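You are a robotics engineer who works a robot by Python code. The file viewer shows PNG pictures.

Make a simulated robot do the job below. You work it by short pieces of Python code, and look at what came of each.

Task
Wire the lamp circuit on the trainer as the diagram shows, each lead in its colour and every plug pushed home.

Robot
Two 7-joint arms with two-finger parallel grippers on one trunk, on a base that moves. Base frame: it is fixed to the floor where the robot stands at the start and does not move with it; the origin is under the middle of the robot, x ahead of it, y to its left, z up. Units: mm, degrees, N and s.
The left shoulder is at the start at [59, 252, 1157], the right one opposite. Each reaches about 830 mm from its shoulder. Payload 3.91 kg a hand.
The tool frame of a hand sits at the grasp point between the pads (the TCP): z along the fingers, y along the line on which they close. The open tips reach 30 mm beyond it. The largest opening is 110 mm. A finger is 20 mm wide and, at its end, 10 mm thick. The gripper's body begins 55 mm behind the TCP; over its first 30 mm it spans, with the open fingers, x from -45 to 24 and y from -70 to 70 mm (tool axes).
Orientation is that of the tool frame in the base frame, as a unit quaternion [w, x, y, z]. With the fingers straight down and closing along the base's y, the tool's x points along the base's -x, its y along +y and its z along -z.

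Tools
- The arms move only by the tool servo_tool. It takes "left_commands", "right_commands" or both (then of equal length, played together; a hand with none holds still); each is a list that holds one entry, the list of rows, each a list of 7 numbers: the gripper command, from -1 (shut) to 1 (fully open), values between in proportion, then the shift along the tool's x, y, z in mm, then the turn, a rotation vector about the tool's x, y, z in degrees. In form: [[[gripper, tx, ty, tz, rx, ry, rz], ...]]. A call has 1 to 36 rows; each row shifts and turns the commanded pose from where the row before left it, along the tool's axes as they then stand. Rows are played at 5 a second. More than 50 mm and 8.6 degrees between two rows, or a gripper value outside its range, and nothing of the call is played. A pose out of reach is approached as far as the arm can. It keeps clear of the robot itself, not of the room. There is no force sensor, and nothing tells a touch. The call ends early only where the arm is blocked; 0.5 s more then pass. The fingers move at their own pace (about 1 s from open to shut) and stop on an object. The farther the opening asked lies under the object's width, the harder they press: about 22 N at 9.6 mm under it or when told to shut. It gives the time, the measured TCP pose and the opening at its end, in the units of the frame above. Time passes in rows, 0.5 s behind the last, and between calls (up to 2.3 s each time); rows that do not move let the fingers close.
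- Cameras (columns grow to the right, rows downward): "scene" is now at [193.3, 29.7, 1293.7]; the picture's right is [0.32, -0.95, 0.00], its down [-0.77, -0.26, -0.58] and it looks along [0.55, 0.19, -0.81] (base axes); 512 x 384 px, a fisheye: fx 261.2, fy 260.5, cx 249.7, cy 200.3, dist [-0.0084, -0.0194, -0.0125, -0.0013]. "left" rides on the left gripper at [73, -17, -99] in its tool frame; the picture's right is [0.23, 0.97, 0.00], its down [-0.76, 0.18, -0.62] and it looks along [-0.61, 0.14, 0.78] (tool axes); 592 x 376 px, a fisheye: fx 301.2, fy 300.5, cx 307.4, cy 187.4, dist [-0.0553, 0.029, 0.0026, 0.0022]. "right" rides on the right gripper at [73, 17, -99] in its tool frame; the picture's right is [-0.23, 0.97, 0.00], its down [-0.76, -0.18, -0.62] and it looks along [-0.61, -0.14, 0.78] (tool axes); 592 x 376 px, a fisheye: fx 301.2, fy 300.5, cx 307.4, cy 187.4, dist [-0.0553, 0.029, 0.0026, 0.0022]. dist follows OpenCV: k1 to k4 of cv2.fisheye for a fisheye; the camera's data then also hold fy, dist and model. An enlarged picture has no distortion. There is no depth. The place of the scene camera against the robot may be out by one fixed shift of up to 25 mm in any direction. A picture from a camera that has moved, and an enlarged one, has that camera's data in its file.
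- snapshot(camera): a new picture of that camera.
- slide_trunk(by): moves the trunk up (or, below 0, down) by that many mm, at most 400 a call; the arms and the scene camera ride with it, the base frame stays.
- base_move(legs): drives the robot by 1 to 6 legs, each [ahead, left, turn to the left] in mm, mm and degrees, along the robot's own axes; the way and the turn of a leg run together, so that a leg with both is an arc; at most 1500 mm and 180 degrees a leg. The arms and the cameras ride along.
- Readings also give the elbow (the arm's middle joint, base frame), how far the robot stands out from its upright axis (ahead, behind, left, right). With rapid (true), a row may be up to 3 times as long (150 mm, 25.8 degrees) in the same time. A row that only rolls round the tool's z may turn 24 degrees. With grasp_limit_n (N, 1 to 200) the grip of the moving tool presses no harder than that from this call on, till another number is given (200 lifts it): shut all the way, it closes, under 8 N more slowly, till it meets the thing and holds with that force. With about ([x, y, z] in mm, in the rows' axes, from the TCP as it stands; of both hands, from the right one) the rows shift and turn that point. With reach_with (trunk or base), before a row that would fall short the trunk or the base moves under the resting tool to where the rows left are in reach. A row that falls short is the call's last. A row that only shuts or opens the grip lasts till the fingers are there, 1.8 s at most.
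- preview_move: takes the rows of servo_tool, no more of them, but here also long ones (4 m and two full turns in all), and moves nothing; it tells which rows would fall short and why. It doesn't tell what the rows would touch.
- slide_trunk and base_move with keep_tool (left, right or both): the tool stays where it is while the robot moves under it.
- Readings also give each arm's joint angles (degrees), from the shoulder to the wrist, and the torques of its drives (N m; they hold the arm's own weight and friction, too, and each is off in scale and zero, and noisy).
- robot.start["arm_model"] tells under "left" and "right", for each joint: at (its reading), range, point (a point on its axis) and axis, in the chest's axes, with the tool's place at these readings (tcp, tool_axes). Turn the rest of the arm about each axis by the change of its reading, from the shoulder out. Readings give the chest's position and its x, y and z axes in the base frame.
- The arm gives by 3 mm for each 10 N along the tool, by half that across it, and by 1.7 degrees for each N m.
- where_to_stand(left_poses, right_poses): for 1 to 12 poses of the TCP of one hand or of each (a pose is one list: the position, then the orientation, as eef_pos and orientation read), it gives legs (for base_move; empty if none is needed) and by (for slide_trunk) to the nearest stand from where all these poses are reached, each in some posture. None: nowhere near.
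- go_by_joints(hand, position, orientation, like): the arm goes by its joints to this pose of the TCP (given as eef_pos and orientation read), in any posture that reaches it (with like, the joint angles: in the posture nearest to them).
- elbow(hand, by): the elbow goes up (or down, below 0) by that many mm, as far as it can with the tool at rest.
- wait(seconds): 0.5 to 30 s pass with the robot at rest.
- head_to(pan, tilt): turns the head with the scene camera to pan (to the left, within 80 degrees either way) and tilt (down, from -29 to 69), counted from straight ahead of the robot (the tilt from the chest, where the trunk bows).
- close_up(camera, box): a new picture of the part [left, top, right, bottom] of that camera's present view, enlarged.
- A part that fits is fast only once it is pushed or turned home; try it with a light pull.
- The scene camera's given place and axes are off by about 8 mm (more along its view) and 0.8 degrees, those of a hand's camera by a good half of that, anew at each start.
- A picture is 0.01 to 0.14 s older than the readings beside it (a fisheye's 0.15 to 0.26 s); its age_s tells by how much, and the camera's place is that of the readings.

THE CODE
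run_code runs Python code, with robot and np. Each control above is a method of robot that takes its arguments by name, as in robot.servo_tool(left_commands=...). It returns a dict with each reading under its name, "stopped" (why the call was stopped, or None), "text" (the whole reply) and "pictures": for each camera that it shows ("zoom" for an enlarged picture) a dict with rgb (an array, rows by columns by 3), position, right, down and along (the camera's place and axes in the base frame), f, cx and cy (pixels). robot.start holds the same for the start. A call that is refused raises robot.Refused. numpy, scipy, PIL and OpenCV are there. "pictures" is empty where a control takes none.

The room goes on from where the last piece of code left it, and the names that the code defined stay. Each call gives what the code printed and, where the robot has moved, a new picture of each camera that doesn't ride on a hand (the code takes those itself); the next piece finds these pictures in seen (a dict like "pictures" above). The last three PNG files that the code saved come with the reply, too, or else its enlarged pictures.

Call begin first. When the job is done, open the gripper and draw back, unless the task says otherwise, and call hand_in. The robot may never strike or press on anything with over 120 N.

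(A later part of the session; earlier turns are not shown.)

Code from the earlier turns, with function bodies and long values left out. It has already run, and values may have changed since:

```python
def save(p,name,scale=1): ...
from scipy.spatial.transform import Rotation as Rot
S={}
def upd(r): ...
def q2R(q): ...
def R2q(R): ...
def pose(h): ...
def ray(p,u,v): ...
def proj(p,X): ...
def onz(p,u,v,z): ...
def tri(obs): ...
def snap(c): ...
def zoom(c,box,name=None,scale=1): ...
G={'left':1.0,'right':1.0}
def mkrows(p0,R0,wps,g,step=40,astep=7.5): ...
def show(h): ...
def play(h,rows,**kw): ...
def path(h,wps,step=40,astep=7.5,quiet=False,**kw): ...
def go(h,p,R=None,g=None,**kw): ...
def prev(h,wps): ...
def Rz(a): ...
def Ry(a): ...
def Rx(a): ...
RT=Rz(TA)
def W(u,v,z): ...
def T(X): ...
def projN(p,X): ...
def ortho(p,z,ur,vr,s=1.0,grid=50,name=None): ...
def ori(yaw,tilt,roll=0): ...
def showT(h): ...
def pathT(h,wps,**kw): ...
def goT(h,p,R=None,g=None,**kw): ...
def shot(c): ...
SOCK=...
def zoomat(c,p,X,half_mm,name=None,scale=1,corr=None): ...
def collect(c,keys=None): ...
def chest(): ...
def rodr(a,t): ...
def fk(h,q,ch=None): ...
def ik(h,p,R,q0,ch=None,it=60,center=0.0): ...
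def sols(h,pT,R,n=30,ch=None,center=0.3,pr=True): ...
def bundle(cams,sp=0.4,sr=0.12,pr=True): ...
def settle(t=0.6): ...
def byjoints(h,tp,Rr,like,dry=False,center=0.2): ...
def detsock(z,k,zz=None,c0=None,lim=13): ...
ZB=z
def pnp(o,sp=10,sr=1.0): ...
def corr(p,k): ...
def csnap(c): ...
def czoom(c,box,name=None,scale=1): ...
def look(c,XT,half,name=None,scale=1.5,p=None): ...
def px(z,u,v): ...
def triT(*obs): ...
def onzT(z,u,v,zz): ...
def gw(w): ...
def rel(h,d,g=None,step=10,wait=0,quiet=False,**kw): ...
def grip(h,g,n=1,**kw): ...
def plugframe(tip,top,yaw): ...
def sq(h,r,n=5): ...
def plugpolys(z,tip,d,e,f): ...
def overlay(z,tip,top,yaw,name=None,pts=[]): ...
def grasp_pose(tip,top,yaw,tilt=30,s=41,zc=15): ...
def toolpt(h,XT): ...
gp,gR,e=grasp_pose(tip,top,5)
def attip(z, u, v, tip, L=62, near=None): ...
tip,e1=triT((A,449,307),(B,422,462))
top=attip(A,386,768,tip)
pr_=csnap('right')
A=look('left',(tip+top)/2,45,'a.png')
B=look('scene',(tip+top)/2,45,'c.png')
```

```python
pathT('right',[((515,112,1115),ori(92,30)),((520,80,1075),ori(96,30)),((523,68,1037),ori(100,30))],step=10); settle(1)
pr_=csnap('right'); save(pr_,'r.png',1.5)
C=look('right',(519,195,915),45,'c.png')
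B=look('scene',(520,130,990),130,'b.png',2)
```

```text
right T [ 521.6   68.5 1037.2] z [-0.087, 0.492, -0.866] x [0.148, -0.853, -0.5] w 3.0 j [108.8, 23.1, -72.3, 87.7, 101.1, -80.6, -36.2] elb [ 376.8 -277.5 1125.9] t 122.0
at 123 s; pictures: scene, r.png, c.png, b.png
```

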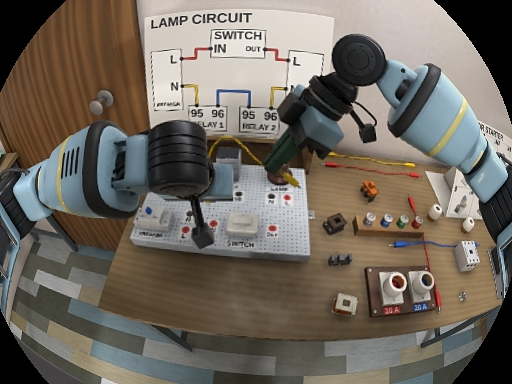

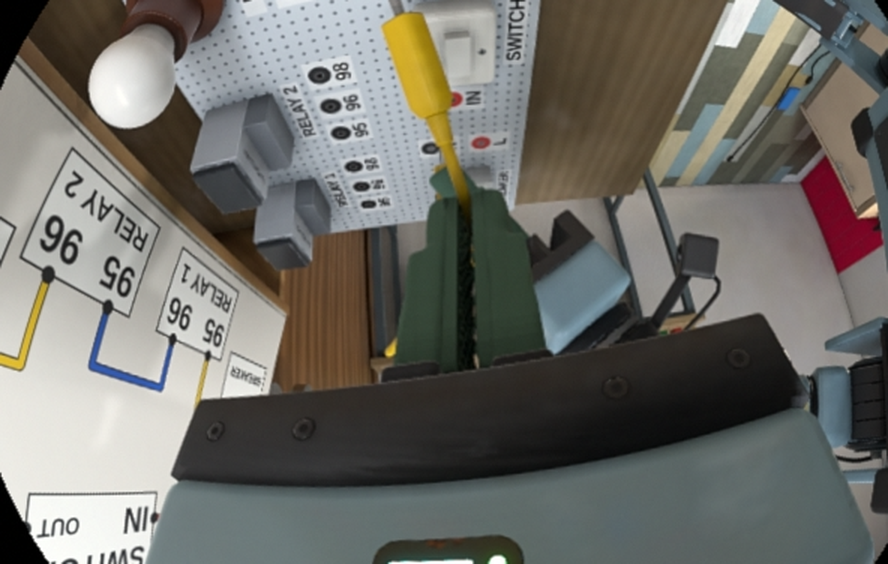

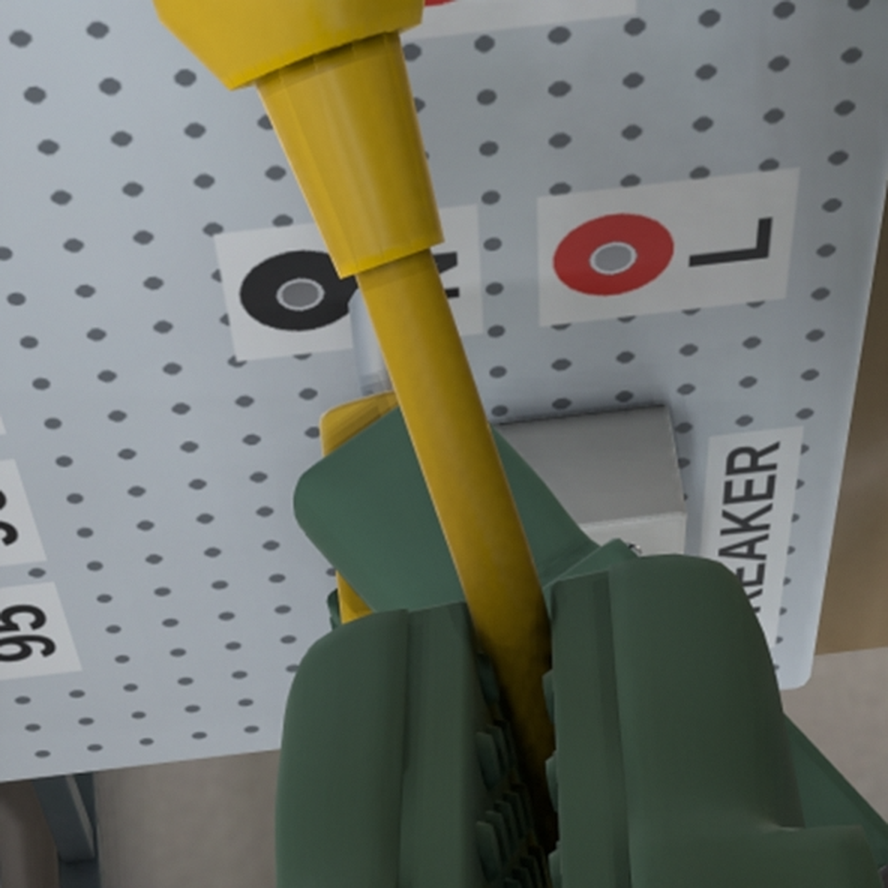

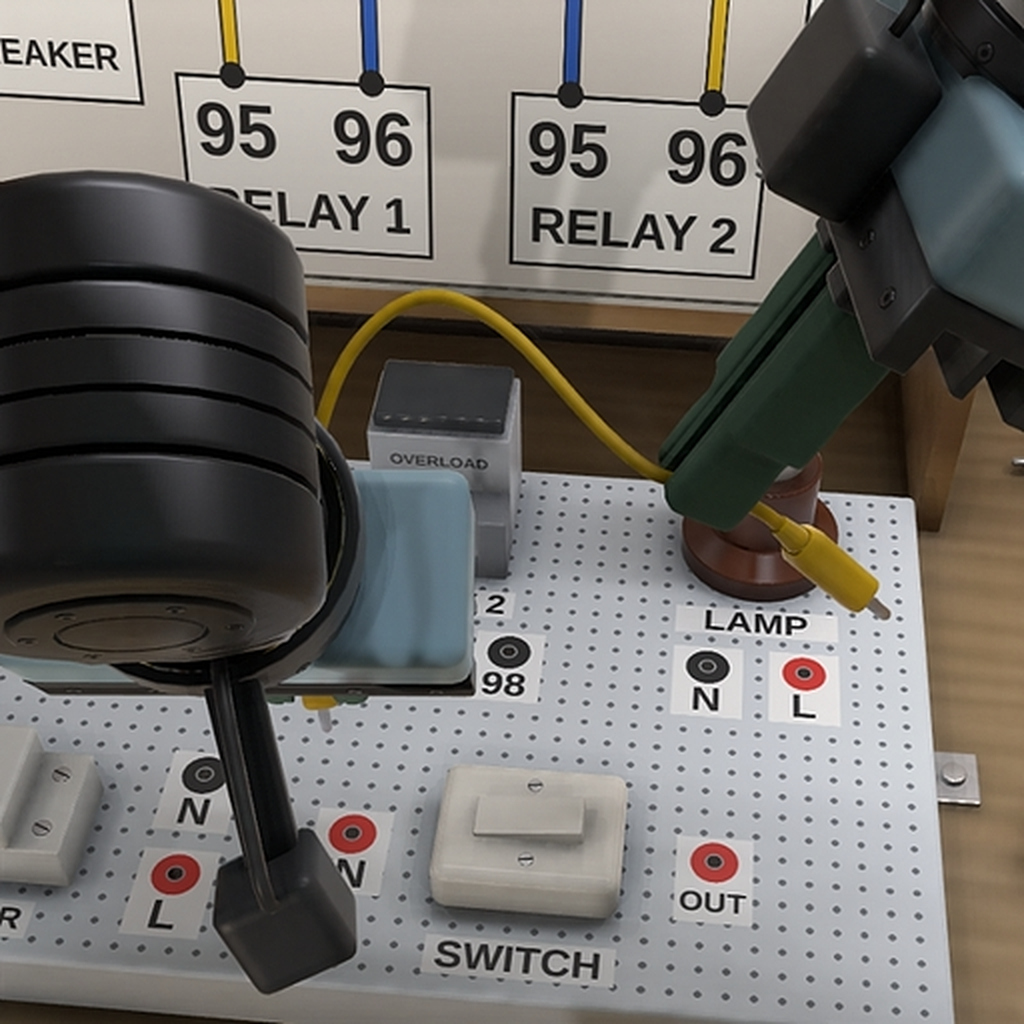

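```python
def both(lw,rw,step=10,astep=5):
    # lw, rw: lists of (T position, R) of the same length, played together
    pl,Rl=pose('left'); pr,Rr=pose('right'); L=[];Rw=[]
    for (a,Ra),(b,Rb) in zip(lw,rw):
        a=W(*a); b=W(*b); Ra=Rl if Ra is None else Ra; Rb=Rr if Rb is None else Rb
        ang=lambda R0,R1: np.degrees(np.linalg.norm(Rot.from_matrix(R0.T@R1).as_rotvec()))
        n=max(1,int(np.ceil(max(np.linalg.norm(a-pl)/step,np.linalg.norm(b-pr)/step,ang(Rl,Ra)/astep,ang(Rr,Rb)/astep))))
        for out,p0,R0,p1,R1,g in((L,pl,Rl,a,Ra,G['left']),(Rw,pr,Rr,b,Rb,G['right'])):
            rv=Rot.from_matrix(R0.T@R1).as_rotvec(); dR=Rot.from_rotvec(rv/n).as_matrix(); R=R0.copy()
            for i in range(n):
                out.append([float(g)]+(R.T@(p1-p0)/n).tolist()+np.degrees(rv/n).tolist()); R=R@dR
        pl,Rl,pr,Rr=a,Ra,b,Rb
    for i in range(0,len(L),36):
        r=upd(robot.servo_tool(left_commands=[L[i:i+36]],right_commands=[Rw[i:i+36]]))
        if r['stopped']: print('STOPPED',r['stopped']); break
    showT('left'); showT('right'); return r
goT('right',(480,68,1030),ori(90,30),step=10); settle(1)
C=look('right',(519,195,915),40,'c.png')
A=look('left',(519,195,915),40,'a.png')
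B=look('scene',(519,195,900),30,'b.png')
```

```text
right T [ 480.5   67.9 1030.2] z [-0.004, 0.498, -0.867] x [0.004, -0.867, -0.498] w 3.0 j [107.6, 27.9, -73.2, 102.3, 95.2, -75.8, -17.5] elb [ 362.6 -301.7 1119.1] t 124.5
at 126 s; pictures: scene, c.png, a.png, b.png
```

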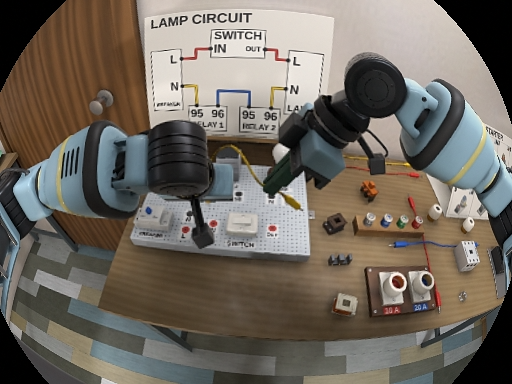

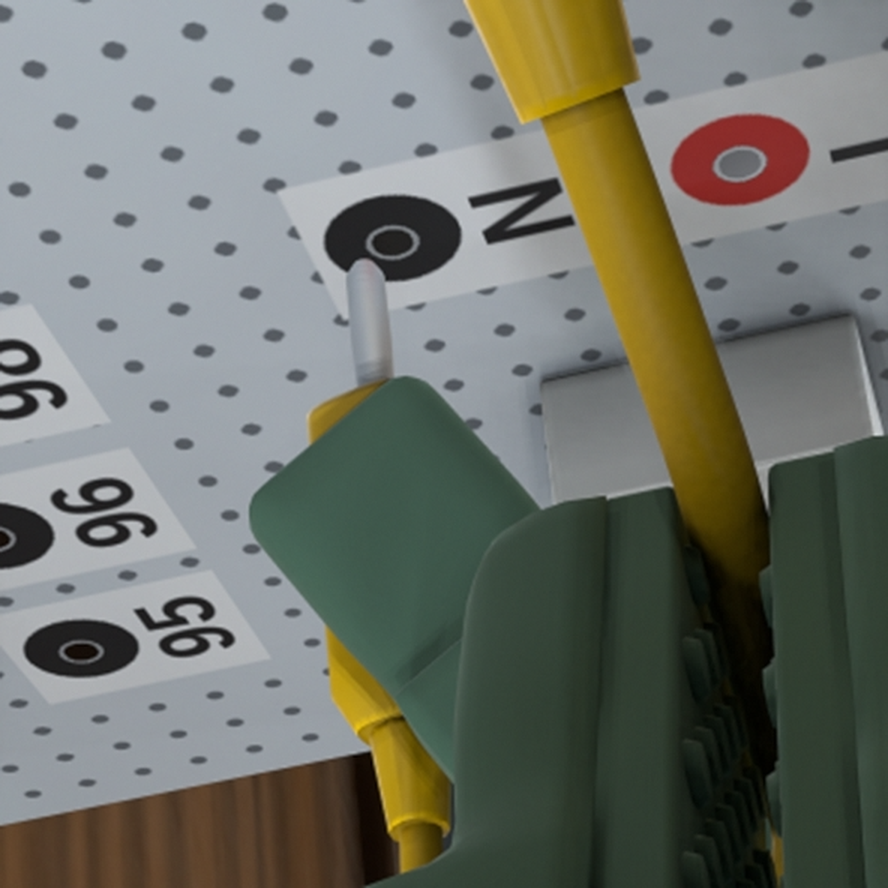

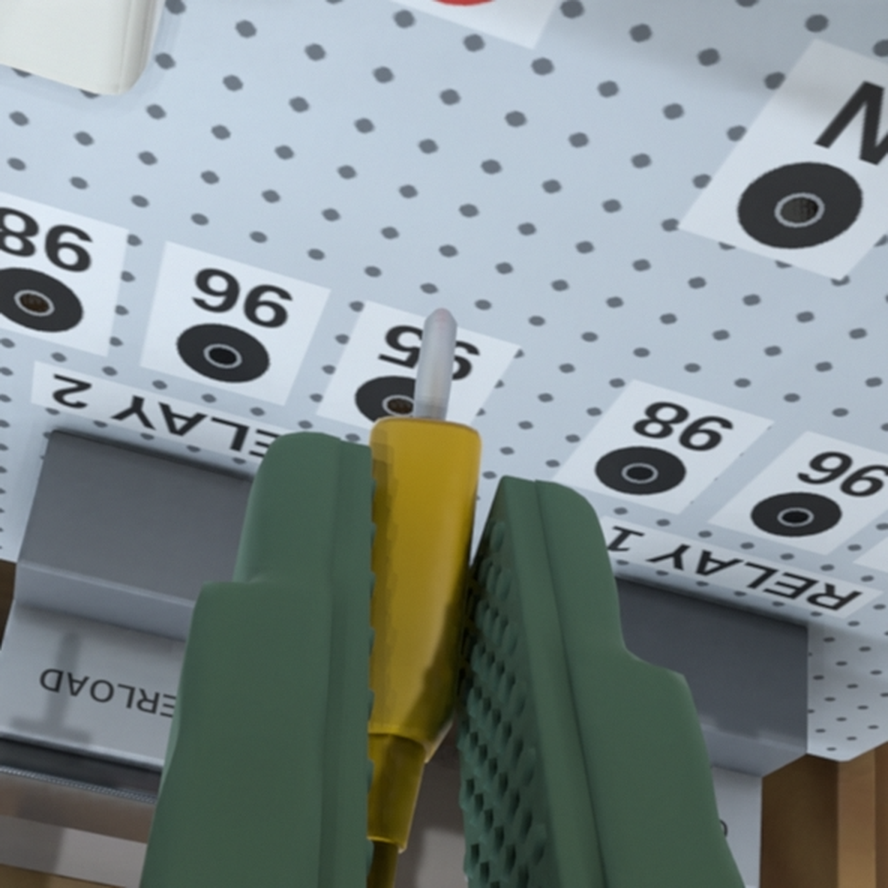

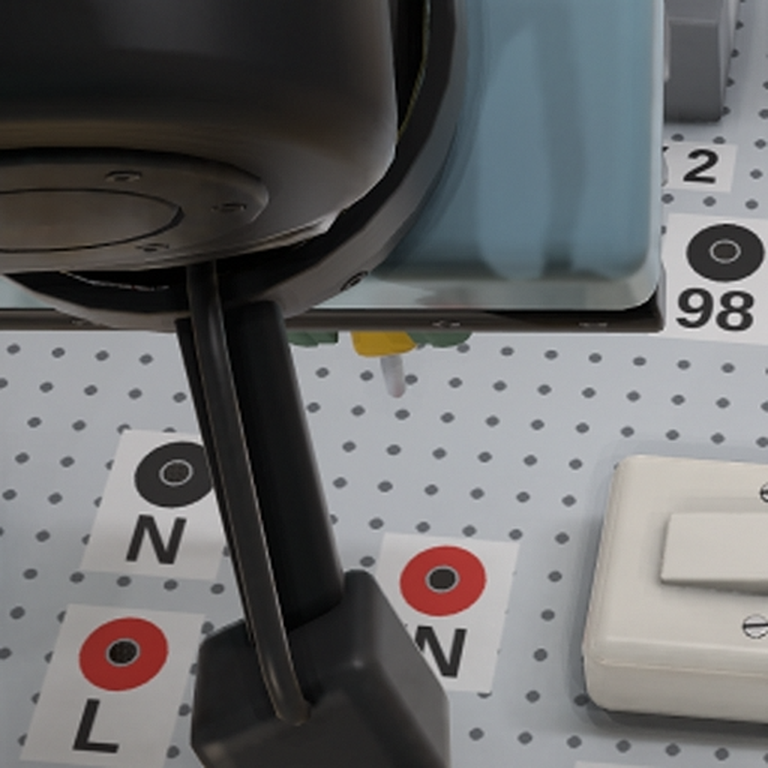

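```python
USED=set()
def refine(z,extra=[],pr=True,manual={}):
    Rc=np.stack([z['right'],z['down'],z['along']],1); o={'pos':z['position'],'R':Rc,'d':{}}
    for zz in [z]+list(extra):
        H,Wd=zz['rgb'].shape[:2]
        for k in SOCK:
            uv=projN(zz,W(*SOCK[k],ZB))[0]
            if k in USED or not(0<uv[0]<Wd and 0<uv[1]<H): continue
            b=detsock(zz,k,lim=5)
            if b is None: continue
            d=Rc.T@(W(*b[1],ZB)-z['position']); o['d'][k]=d/np.linalg.norm(d)
    for k,(u,v) in manual.items(): o['d'][k]=Rc.T@ray(*px(z,u,v))[1]
    if not o['d']:
        print('no socket found'); return z
    k,e=pnp(o,0.8,0.07)
    if pr: print(z.get('cam'),list(o['d']),np.round(k,2).tolist(),round(e,2))
    z2=corr(z,k); z2['k']=k; return z2
A=refine(A); C=refine(C); B=refine(B)
tip,e1=triT((A,442,310),(C,365,260)); top,e2=triT((A,384,843),(C,417,830))
print(tip,e1,top,e2,np.linalg.norm(tip-top), triT((A,442,310),(C,365,260),(B,398,396)))
print(toolpt('left',tip),toolpt('left',top))
overlay(A,tip,top,5,'a.png'); overlay(C,tip,top,5,'c.png');
```

```text
left ['BN', 'R2_96', 'R1_98', 'R1_96'] [0.04, 0.58, -0.04, -0.03, 0.01, 0.03] 0.14
right ['BL', 'R1_95'] [0.44, -0.19, 0.01, 0.01, 0.03, 0.0] 0.04
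scene ['IN', 'BL', 'R2_98'] [0.04, -0.18, 0.18, 0.0, 0.0, 0.01] 0.13
[525.3 195.2 889.5] [0.1, 0.1] [525.9 196.8 951.3] [0.1, 0.1] 61.886450107828196 (array([525.3, 195.2, 889.5]), [0.1, 0.1, 0.1])
[16.2  0.6 55.1] [-15.3   1.4   1.8]
at 126 s; pictures: a.png, c.png
```

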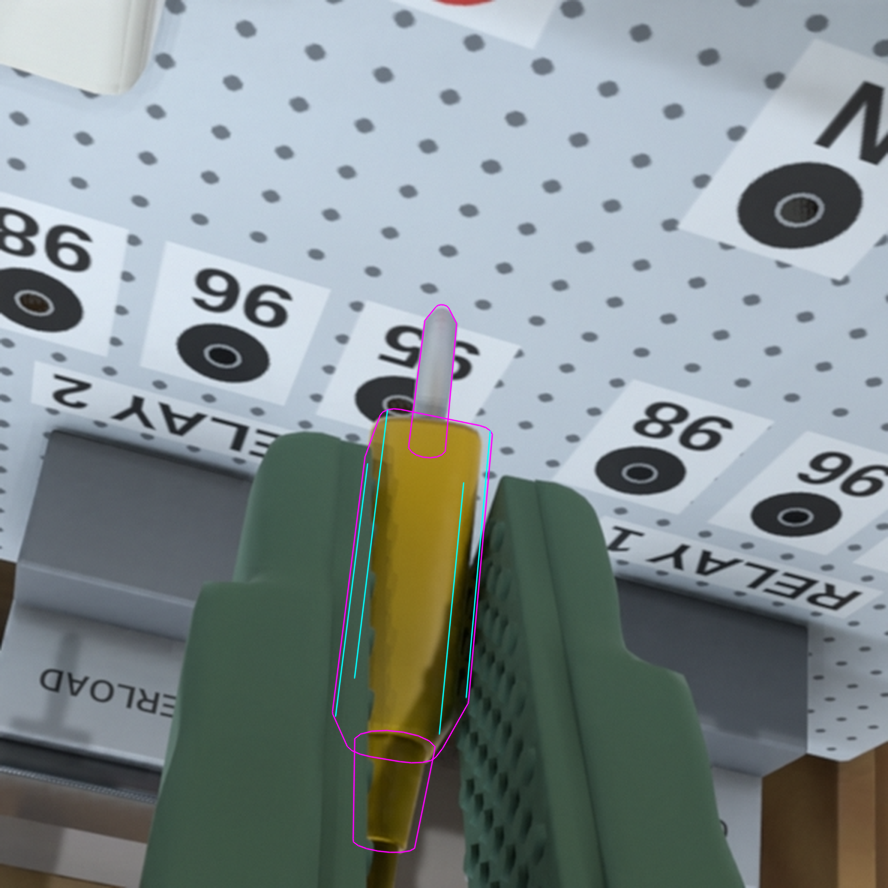

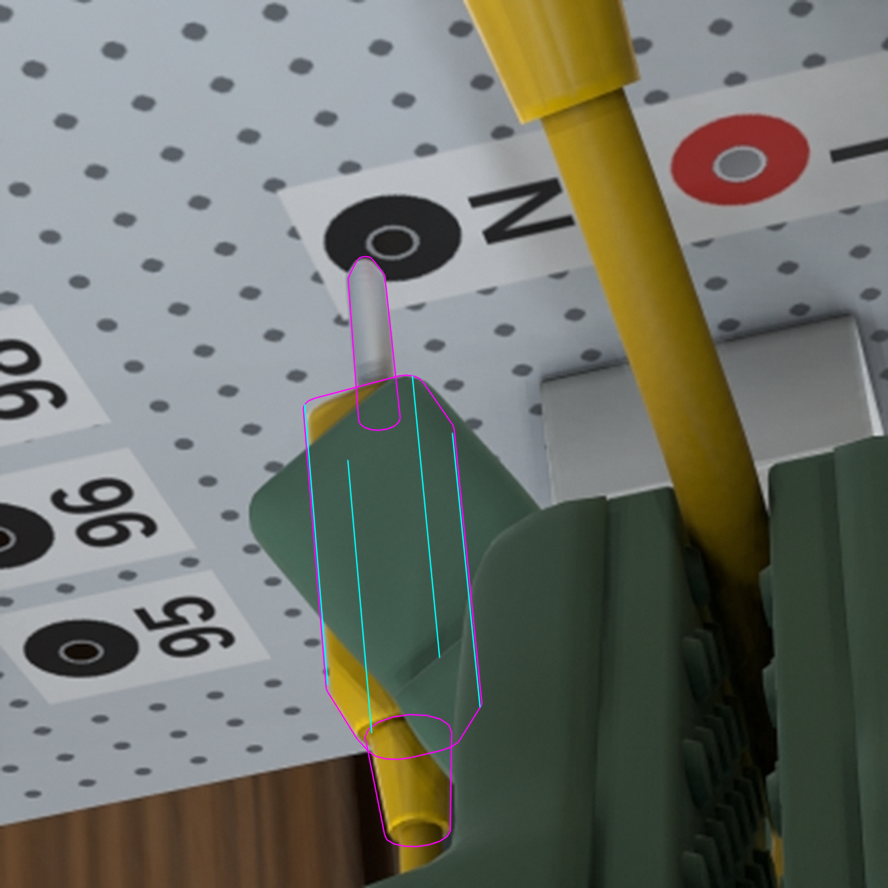

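```python
def setplug(tip,top):
    global PT,PA
    PT=toolpt('left',tip); PA=PT-toolpt('left',top); PA/=np.linalg.norm(PA); print('PT',PT,'PA',np.round(PA,3).tolist(),'angle',np.degrees(np.arctan2(PA[0],PA[2])).round(1))
def plugpose(tipT,yaw):
    R0=ori(yaw,np.degrees(np.arctan2(PA[0],PA[2]))); a=R0@PA; w=np.cross(a,[0,0,-1.]); R=Rot.from_rotvec(w/max(np.linalg.norm(w),1e-9)*np.arcsin(np.linalg.norm(w))).as_matrix()@R0
    return np.array(tipT,float)-T(R@PT),R
def sock(k,h=0): return np.array([SOCK[k][0],SOCK[k][1],ZB+h])
setplug(tip,top)
k='R2_96'
lp,lR=plugpose(sock(k,35),0); lp2,_=plugpose(sock(k,12),0)
both([(lp,lR),(lp2,lR)],[(sock(k)+[-48,-125,170],None),(sock(k)+[-48,-122,150],None)]); settle(0.8)
A=look('left',sock(k,15),45,'a.png'); C=look('right',sock(k,15),45,'c.png')
```

```text
PT [16.2  0.6 55.1] PA [0.509, -0.013, 0.86] angle 30.6
left T [587.9 176.  917.3] z [0.511, 0.012, -0.86] x [-0.86, 0.007, -0.511] w 11.6 j [98.8, 26.4, -81.2, 98.2, 46.5, -83.6, 70.9] elb [ 360.6  450.8 1068.6] t 128.2
right T [554.3  55.1 999.8] z [-0.007, 0.499, -0.867] x [0.004, -0.867, -0.499] w 3.0 j [105.9, 24.2, -74.1, 84.9, 96.3, -75.7, -32.4] elb [ 370.9 -282.9 1108.7] t 128.2
at 129 s; pictures: scene, a.png, c.png
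```

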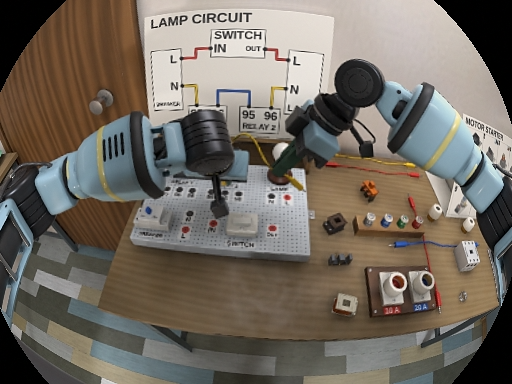

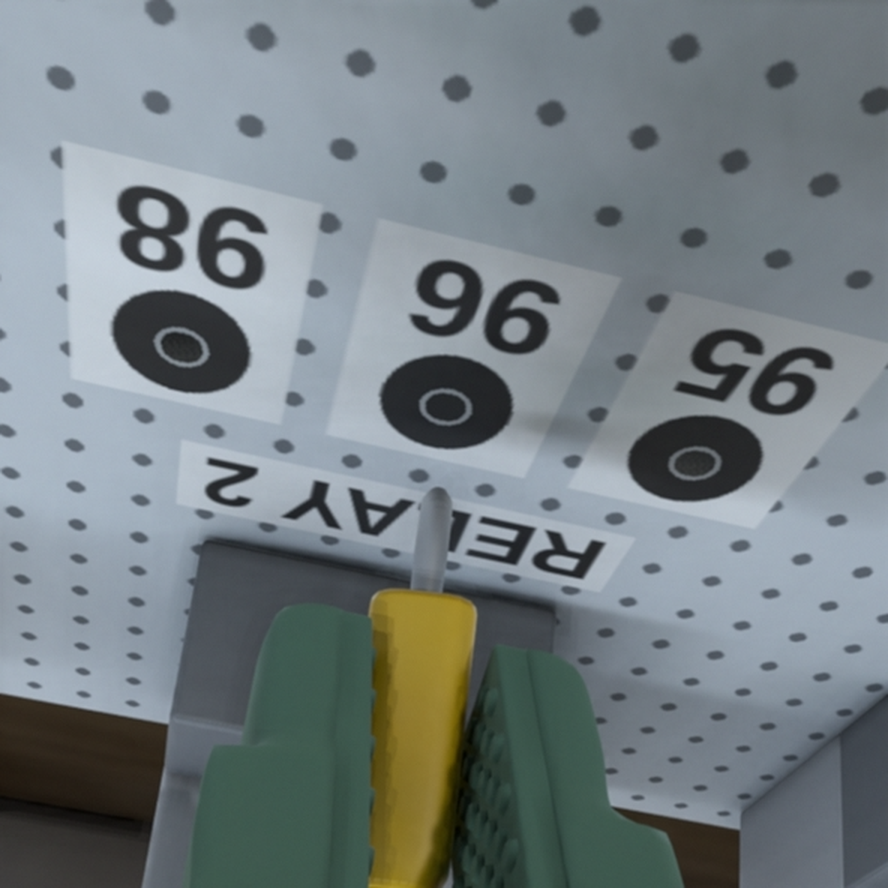

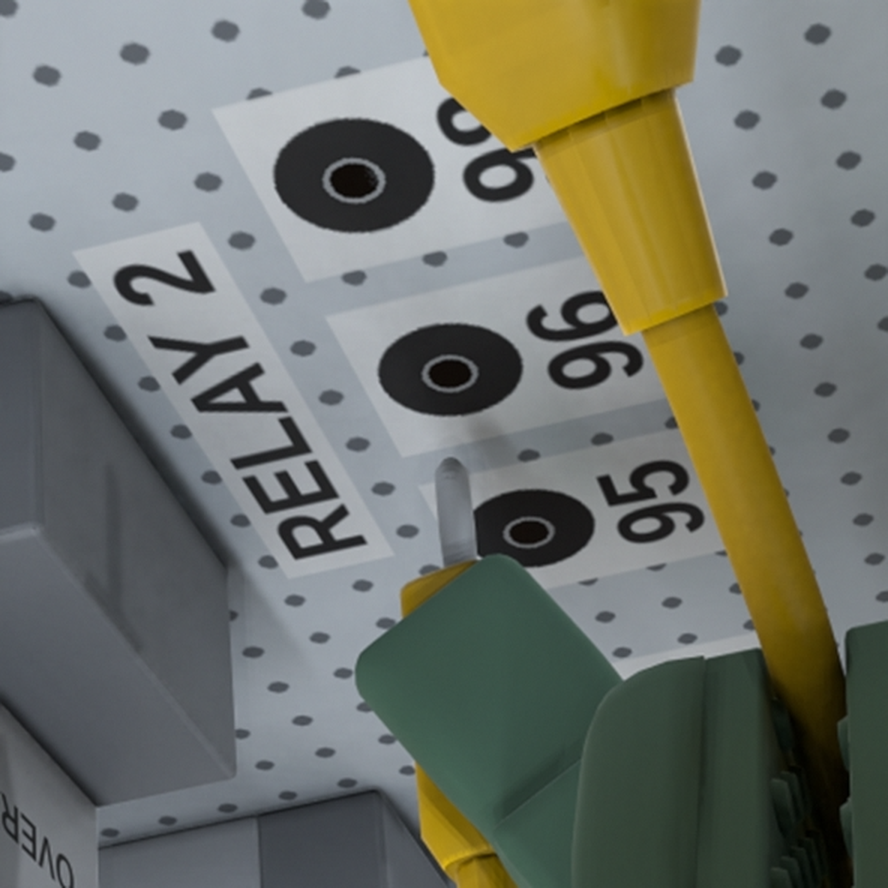

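```python
def camR(z): return np.stack([z['right'],z['down'],z['along']],1)
def tocam(z,XT): return camR(z).T@(W(*XT)-z['position'])
def fromcam(z,Xc): return T(z['position']+camR(z)@Xc)
A=refine(A); C=refine(C)
tip,e1=triT((A,438,490),(C,451,459)); print(tip-sock(k),e1); TC=tocam(A,tip)
d=sock(k,3)-tip; rel('left',d,step=5,wait=0.8)
A=refine(look('left',sock(k,10),40,'a.png')); C=refine(look('right',sock(k,10),40,'c.png'))
tip=fromcam(A,TC); print(tip-sock(k))
overlay(C,None,None,0,'c.png',[tip,sock(k)]); overlay(A,None,None,0,'a.png',[tip,sock(k)]); print(S['left_joint torques'])
```

```text
left ['R2_98', 'R2_96', 'R2_95'] [-0.37, -0.35, 0.25, 0.0, -0.02, 0.02] 0.18
right ['R2_98', 'R2_96'] [0.22, -0.71, -0.05, 0.03, -0.0, 0.01] 0.23
[ 1.   0.3 11.7] [0.1, 0.1]
left T [587.1 175.3 907.1] z [0.509, 0.012, -0.861] x [-0.861, 0.007, -0.509] w 11.6 j [98.0, 26.3, -81.6, 98.0, 45.6, -83.1, 71.2] elb [ 357.3  455.4 1062.3] t 130.6
left ['R2_98', 'R2_95'] [-0.42, -0.54, -0.08, 0.01, -0.03, 0.06] 0.31
right ['R2_98', 'R2_96'] [0.21, -0.74, -0.1, 0.03, -0.01, 0.01] 0.32
[-0.3 -0.6  3. ]
[17.72, 0.0, 6.43, 2.96, -0.76, -0.07, -0.11]
at 131 s; pictures: scene, c.png, a.png
```

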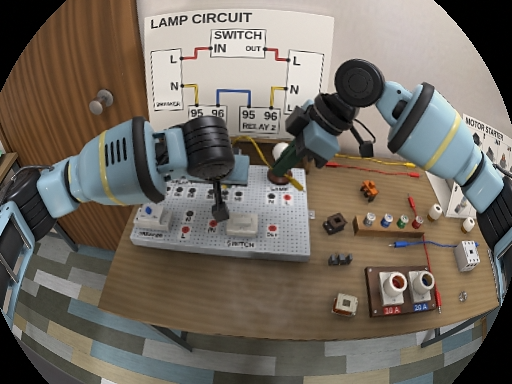

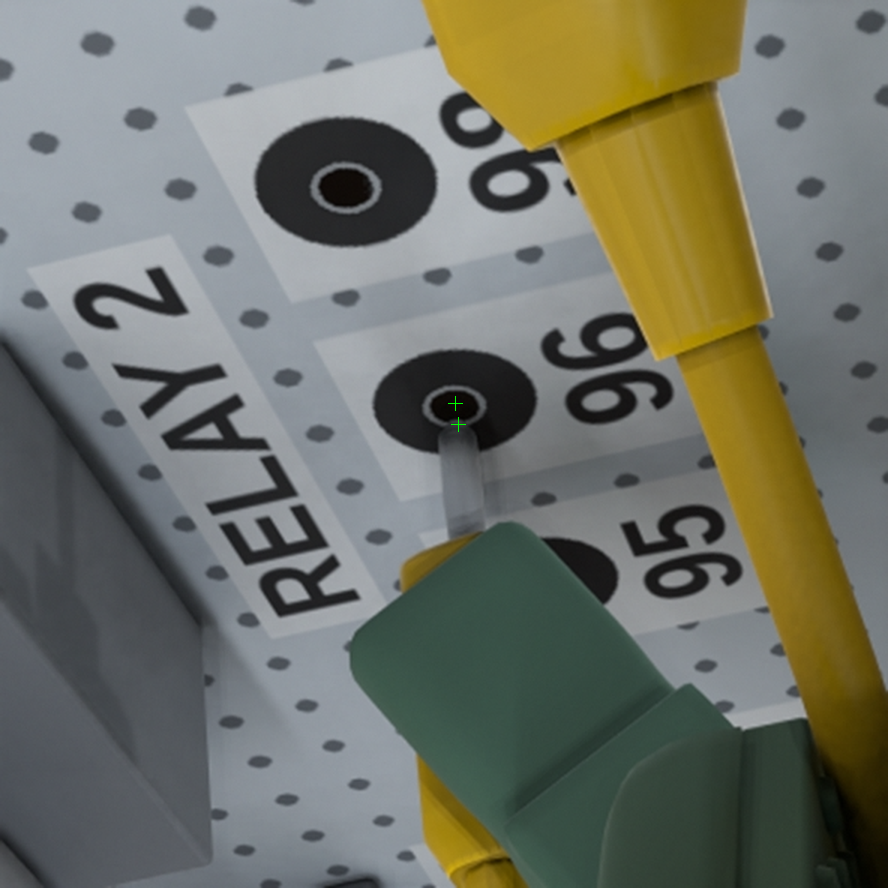

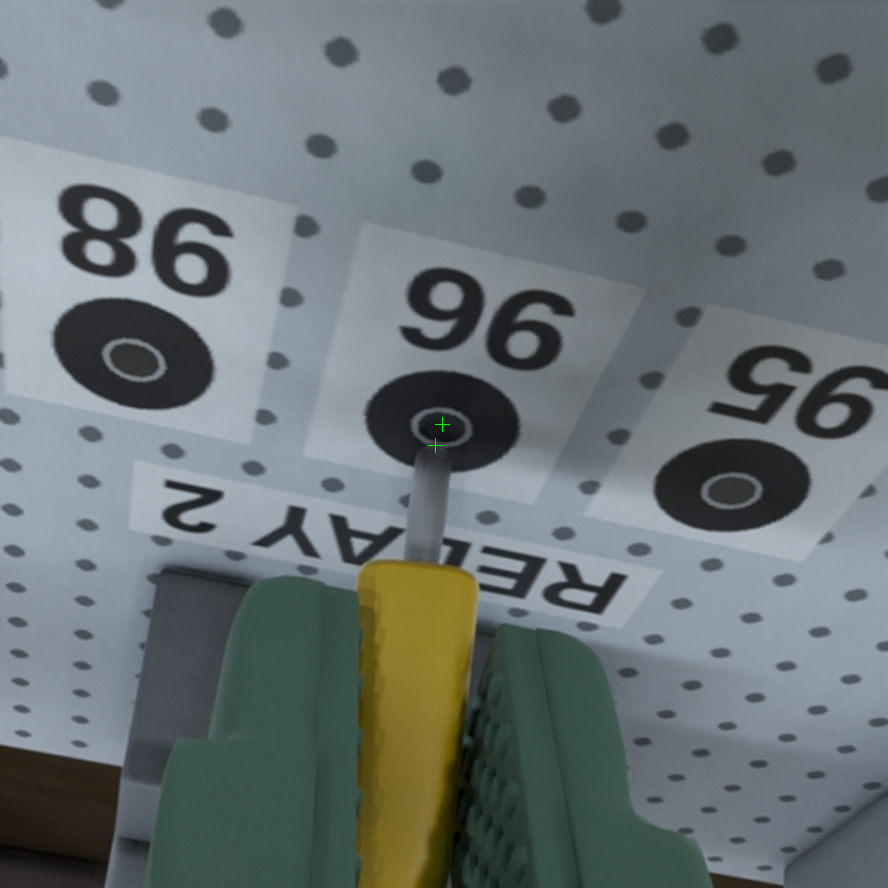

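```python
def check(k,right=True,h=12,half=42):
    global A,C,tip
    A=refine(look('left',sock(k,h),half)); tip=fromcam(A,TC); print('tip-socket (rigid grasp)',tip-sock(k),'torques',S['left_joint torques'])
    overlay(A,None,None,0,'a.png',[tip,sock(k)])
    if right:
        C=refine(look('right',sock(k,h),half)); overlay(C,None,None,0,'c.png',[tip,sock(k)])
def relpath(h,ds,step=2,wait=0.6):
    p,R=pose(h); wps=[]
    for d in ds: p=p+RT@np.array(d,float); wps.append((p,R))
    path(h,wps,step=step,quiet=True); settle(wait); showT(h)
relpath('left',[(0.3,0.6,-1),(0,0,-7)]); check(k)
```

```text
left T [586.5 176.5 899.9] z [0.51, 0.01, -0.86] x [-0.86, 0.007, -0.51] w 11.5 j [97.2, 26.3, -81.8, 97.7, 44.9, -82.4, 71.2] elb [ 358.7  452.3 1062.3] t 132.4
left ['R2_98', 'R2_95'] [0.09, -0.33, 0.71, 0.0, -0.01, 0.03] 0.17
tip-socket (rigid grasp) [-0.4 -0.1 -4.7] torques [17.58, 0.21, 6.26, 2.59, -0.83, -0.22, -0.13]
right ['R2_98'] [0.23, -0.71, -0.2, 0.03, 0.01, 0.01] 0.03
at 132 s; pictures: scene, a.png, c.png
```

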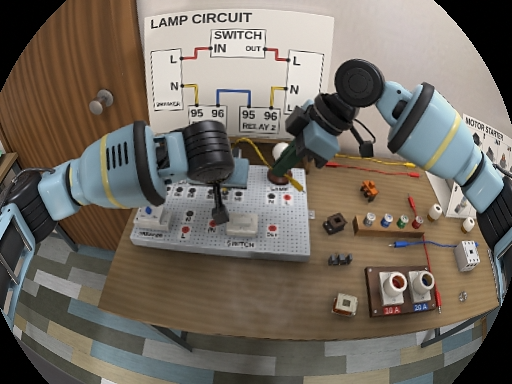

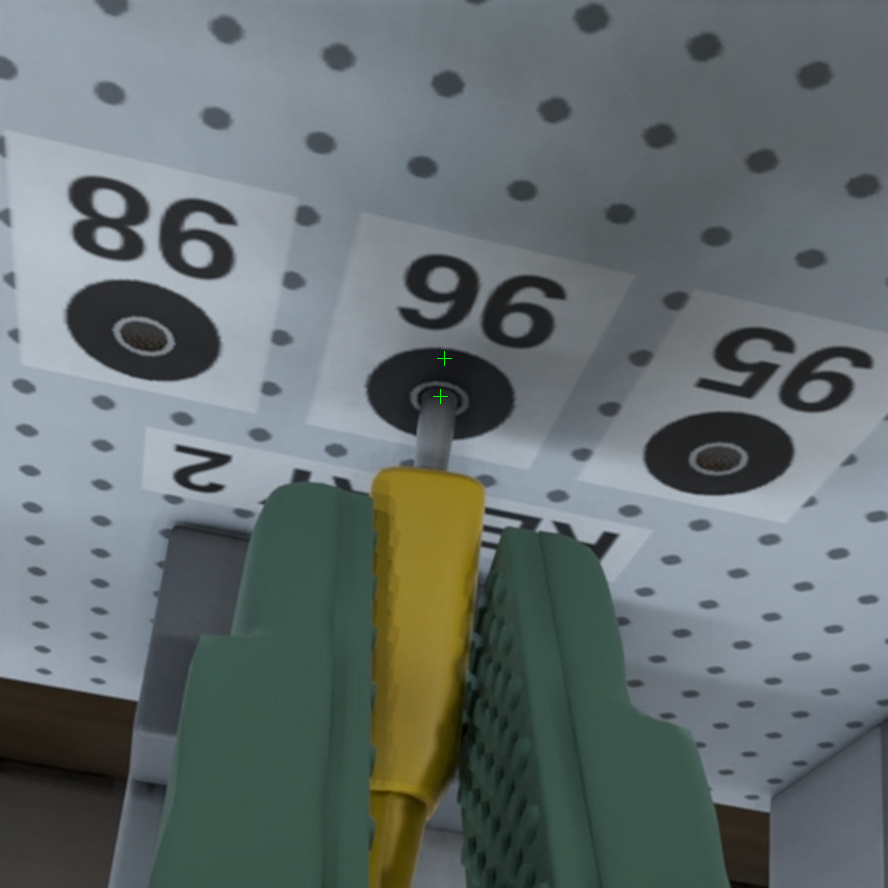

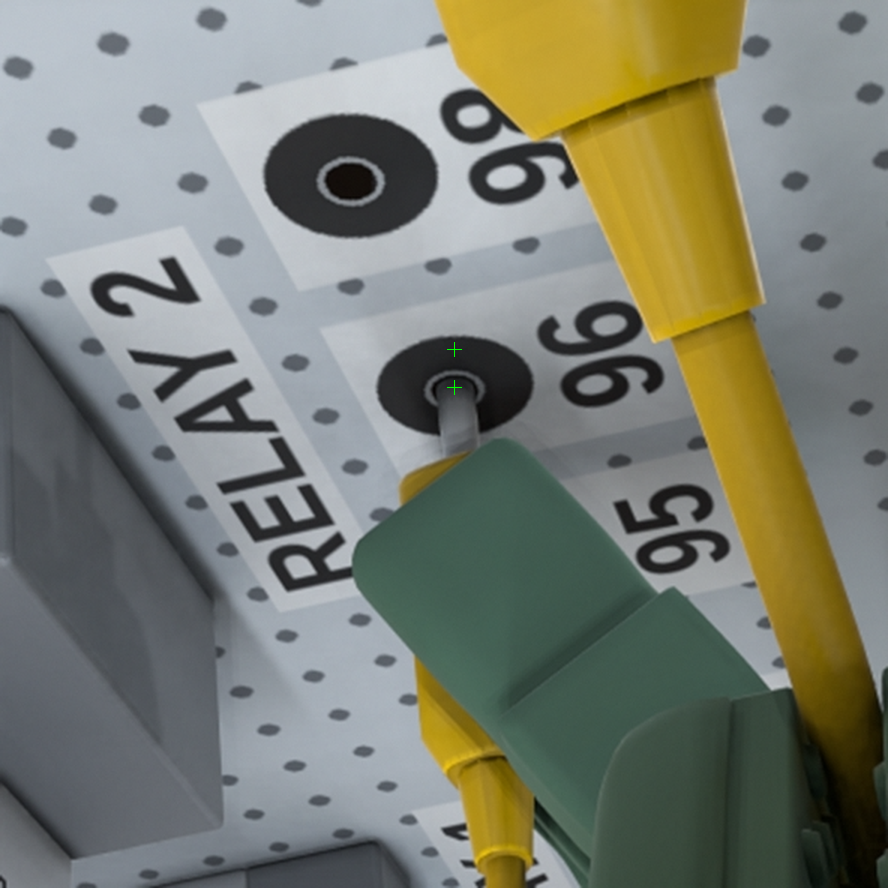

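```python
relpath('left',[(0.3,0,-7)]); check(k,right=False)
relpath('left',[(0.2,0,-6.5)]); check(k)
```

```text
left T [586.  176.6 893.8] z [0.512, 0.012, -0.859] x [-0.859, 0.007, -0.512] w 11.5 j [96.6, 26.2, -82.1, 97.5, 44.1, -81.9, 71.4] elb [ 356.8  450.9 1058.7] t 134.0
left ['R2_98', 'R2_95'] [-0.8, 0.98, 0.23, -0.02, -0.03, 0.08] 0.37
tip-socket (rigid grasp) [ -0.2  -0.  -10.9] torques [15.87, -0.26, 5.38, 2.85, -0.4, -0.16, -0.12]
left T [586.3 175.3 890.6] z [0.516, 0.006, -0.857] x [-0.857, 0.009, -0.516] w 10.8 j [96.1, 26.4, -82.1, 97.6, 43.4, -81.4, 71.5] elb [ 355.4  457.3 1052.7] t 135.7
left ['R2_98', 'R2_95'] [-0.05, -0.32, -0.43, 0.01, -0.01, 0.02] 0.13
tip-socket (rigid grasp) [ -0.2  -0.  -13.5] torques [13.0, 1.37, 3.43, 1.81, -0.03, -0.47, -0.17]
right ['R2_98'] [0.23, -0.71, -0.2, 0.03, 0.01, 0.01] 0.03
at 136 s; pictures: scene, a.png, c.png
```

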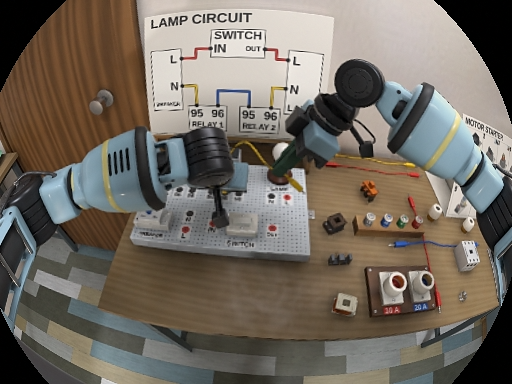

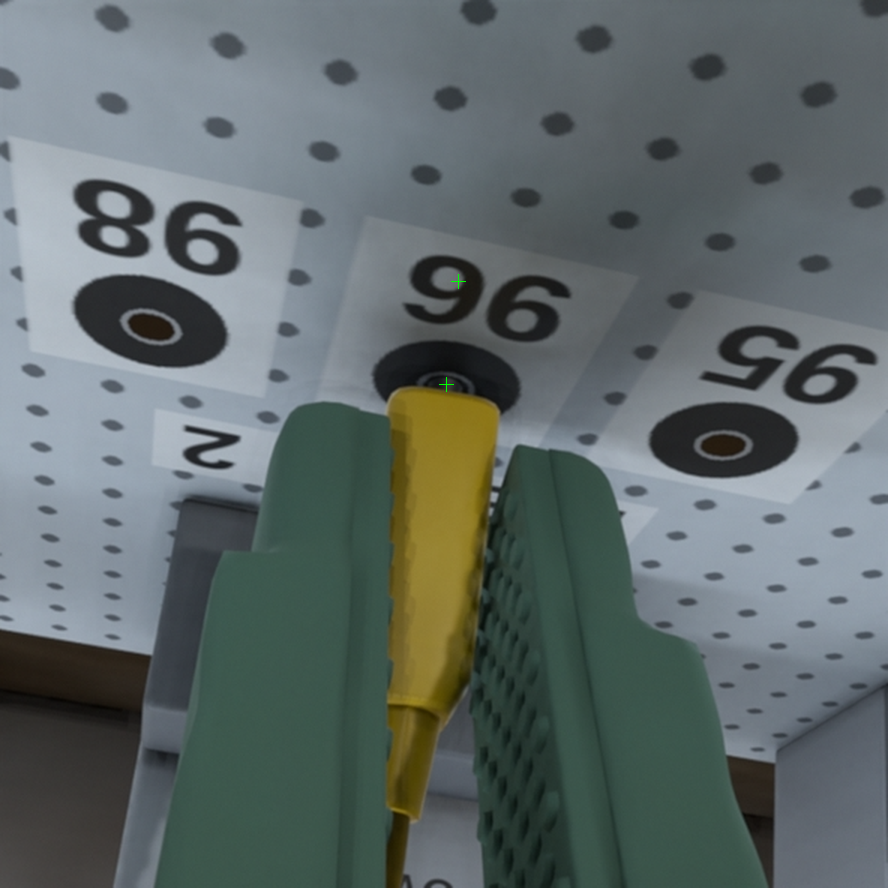

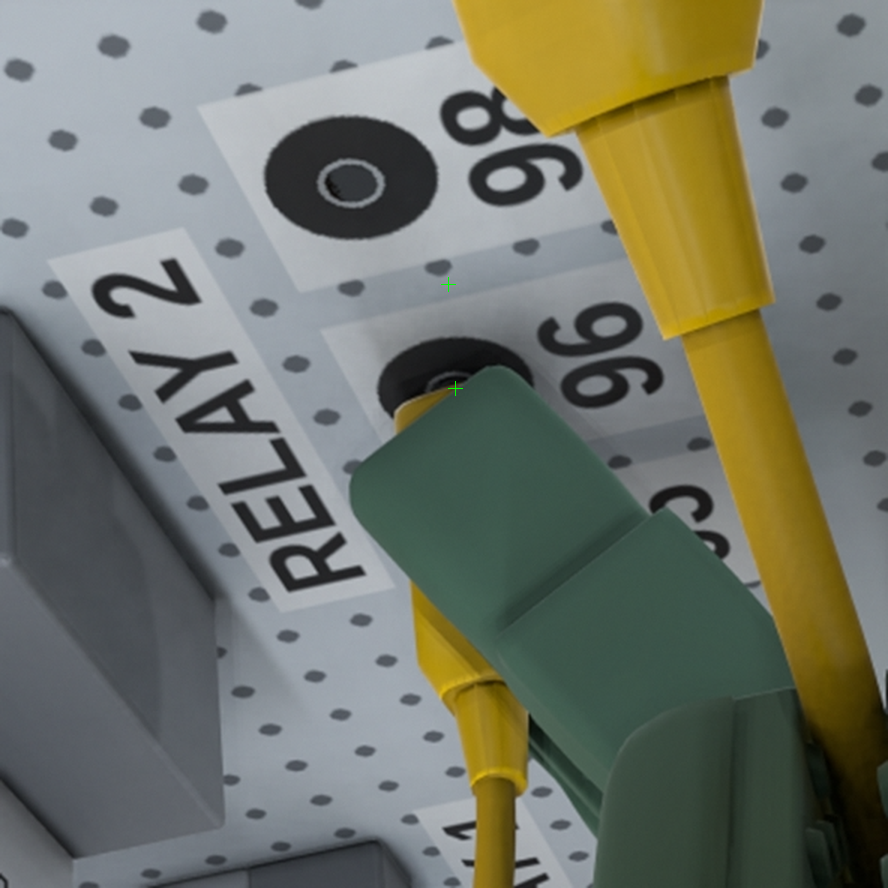

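```python
relpath('left',[(0.5,0,-4)],step=1.5); check(k,right=False); print(S['left_gripper_width'])
relpath('left',[(0.5,0,-3)],step=1.5); check(k)
```

```text
left T [586.6 176.9 886.7] z [0.516, 0.009, -0.857] x [-0.857, 0.006, -0.516] w 10.7 j [95.9, 26.1, -82.2, 97.1, 43.3, -81.3, 71.5] elb [ 356.9  450.9 1053.1] t 136.9
left ['R2_98', 'R2_95'] [0.49, -0.62, 0.23, 0.01, -0.0, 0.05] 0.25
tip-socket (rigid grasp) [  0.   -0.4 -16.4] torques [13.08, 0.0, 3.43, 1.71, -0.25, -0.12, -0.13]
10.7
left T [586.3 176.6 886.6] z [0.516, 0.009, -0.857] x [-0.857, 0.006, -0.516] w 10.7 j [95.7, 26.2, -82.2, 97.0, 43.0, -80.9, 71.5] elb [ 353.2  451.6 1052.5] t 138.4
left ['R2_98', 'R2_95'] [-0.38, 0.03, 0.59, -0.01, -0.02, 0.05] 0.23
tip-socket (rigid grasp) [ -0.   -0.4 -18.3] torques [11.9, 1.16, 2.45, 1.26, -0.06, -0.26, -0.14]
right ['R2_98'] [0.42, 0.3, 0.17, -0.01, 0.02, 0.0] 0.04
at 138 s; pictures: scene, a.png, c.png
```

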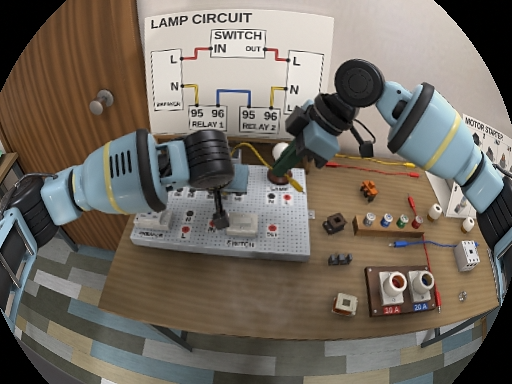

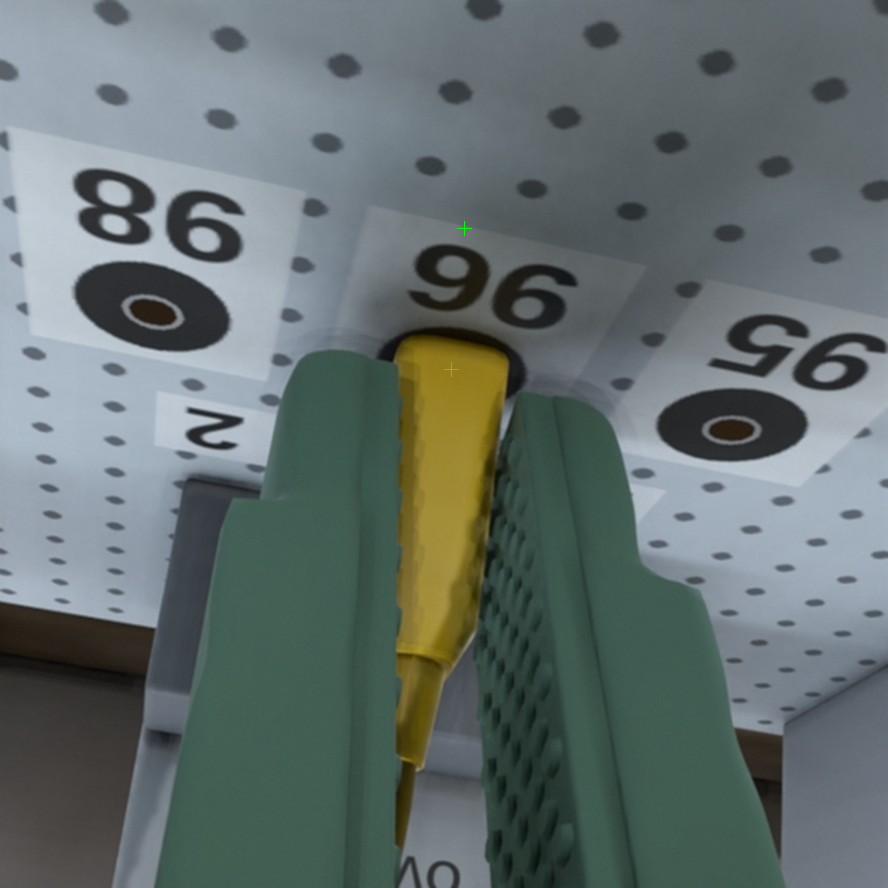

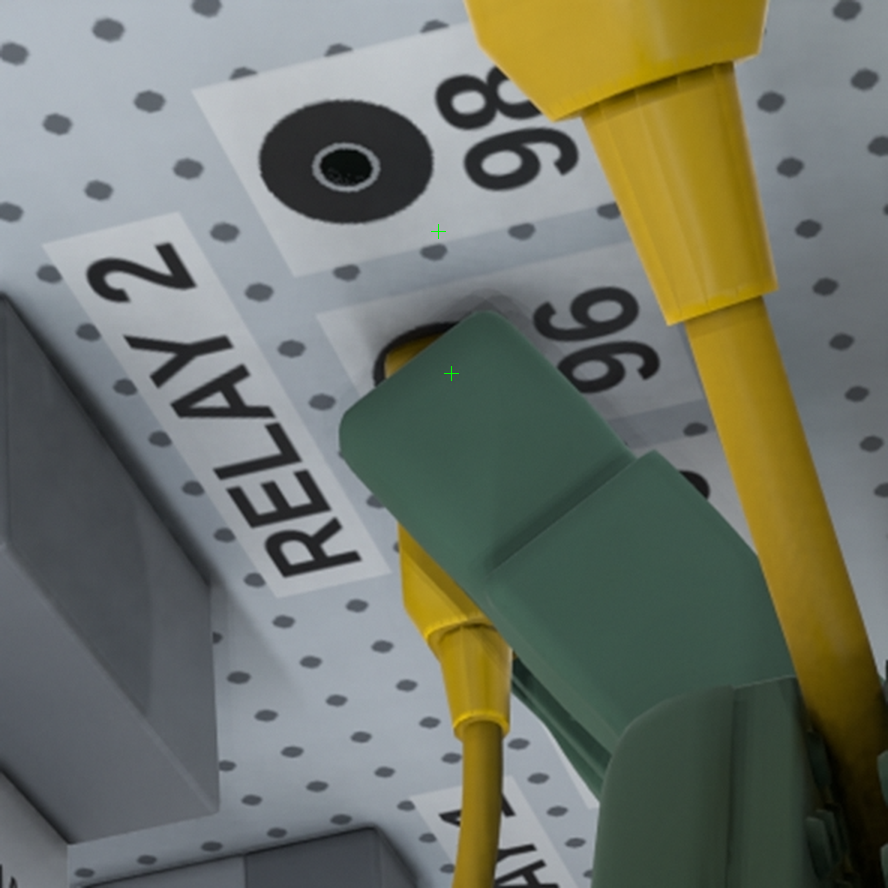

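```python
relpath('left',[(0.4,0,-3)],step=1.5); check(k)
```

```text
left T [586.4 176.6 886.4] z [0.523, 0.01, -0.852] x [-0.852, 0.004, -0.523] w 10.7 j [96.6, 26.3, -83.5, 97.2, 43.2, -80.2, 72.3] elb [ 357.8  454.6 1056.2] t 139.8
left ['R2_98', 'R2_95'] [-0.52, 0.1, -0.05, -0.0, -0.01, -0.01] 0.04
tip-socket (rigid grasp) [  0.5  -0.4 -18.5] torques [9.39, 0.82, 0.78, 0.78, 0.53, -0.19, -0.14]
right ['R2_98'] [0.41, 0.26, 0.16, -0.01, 0.02, 0.0] 0.04
at 140 s; pictures: scene, a.png, c.png
```

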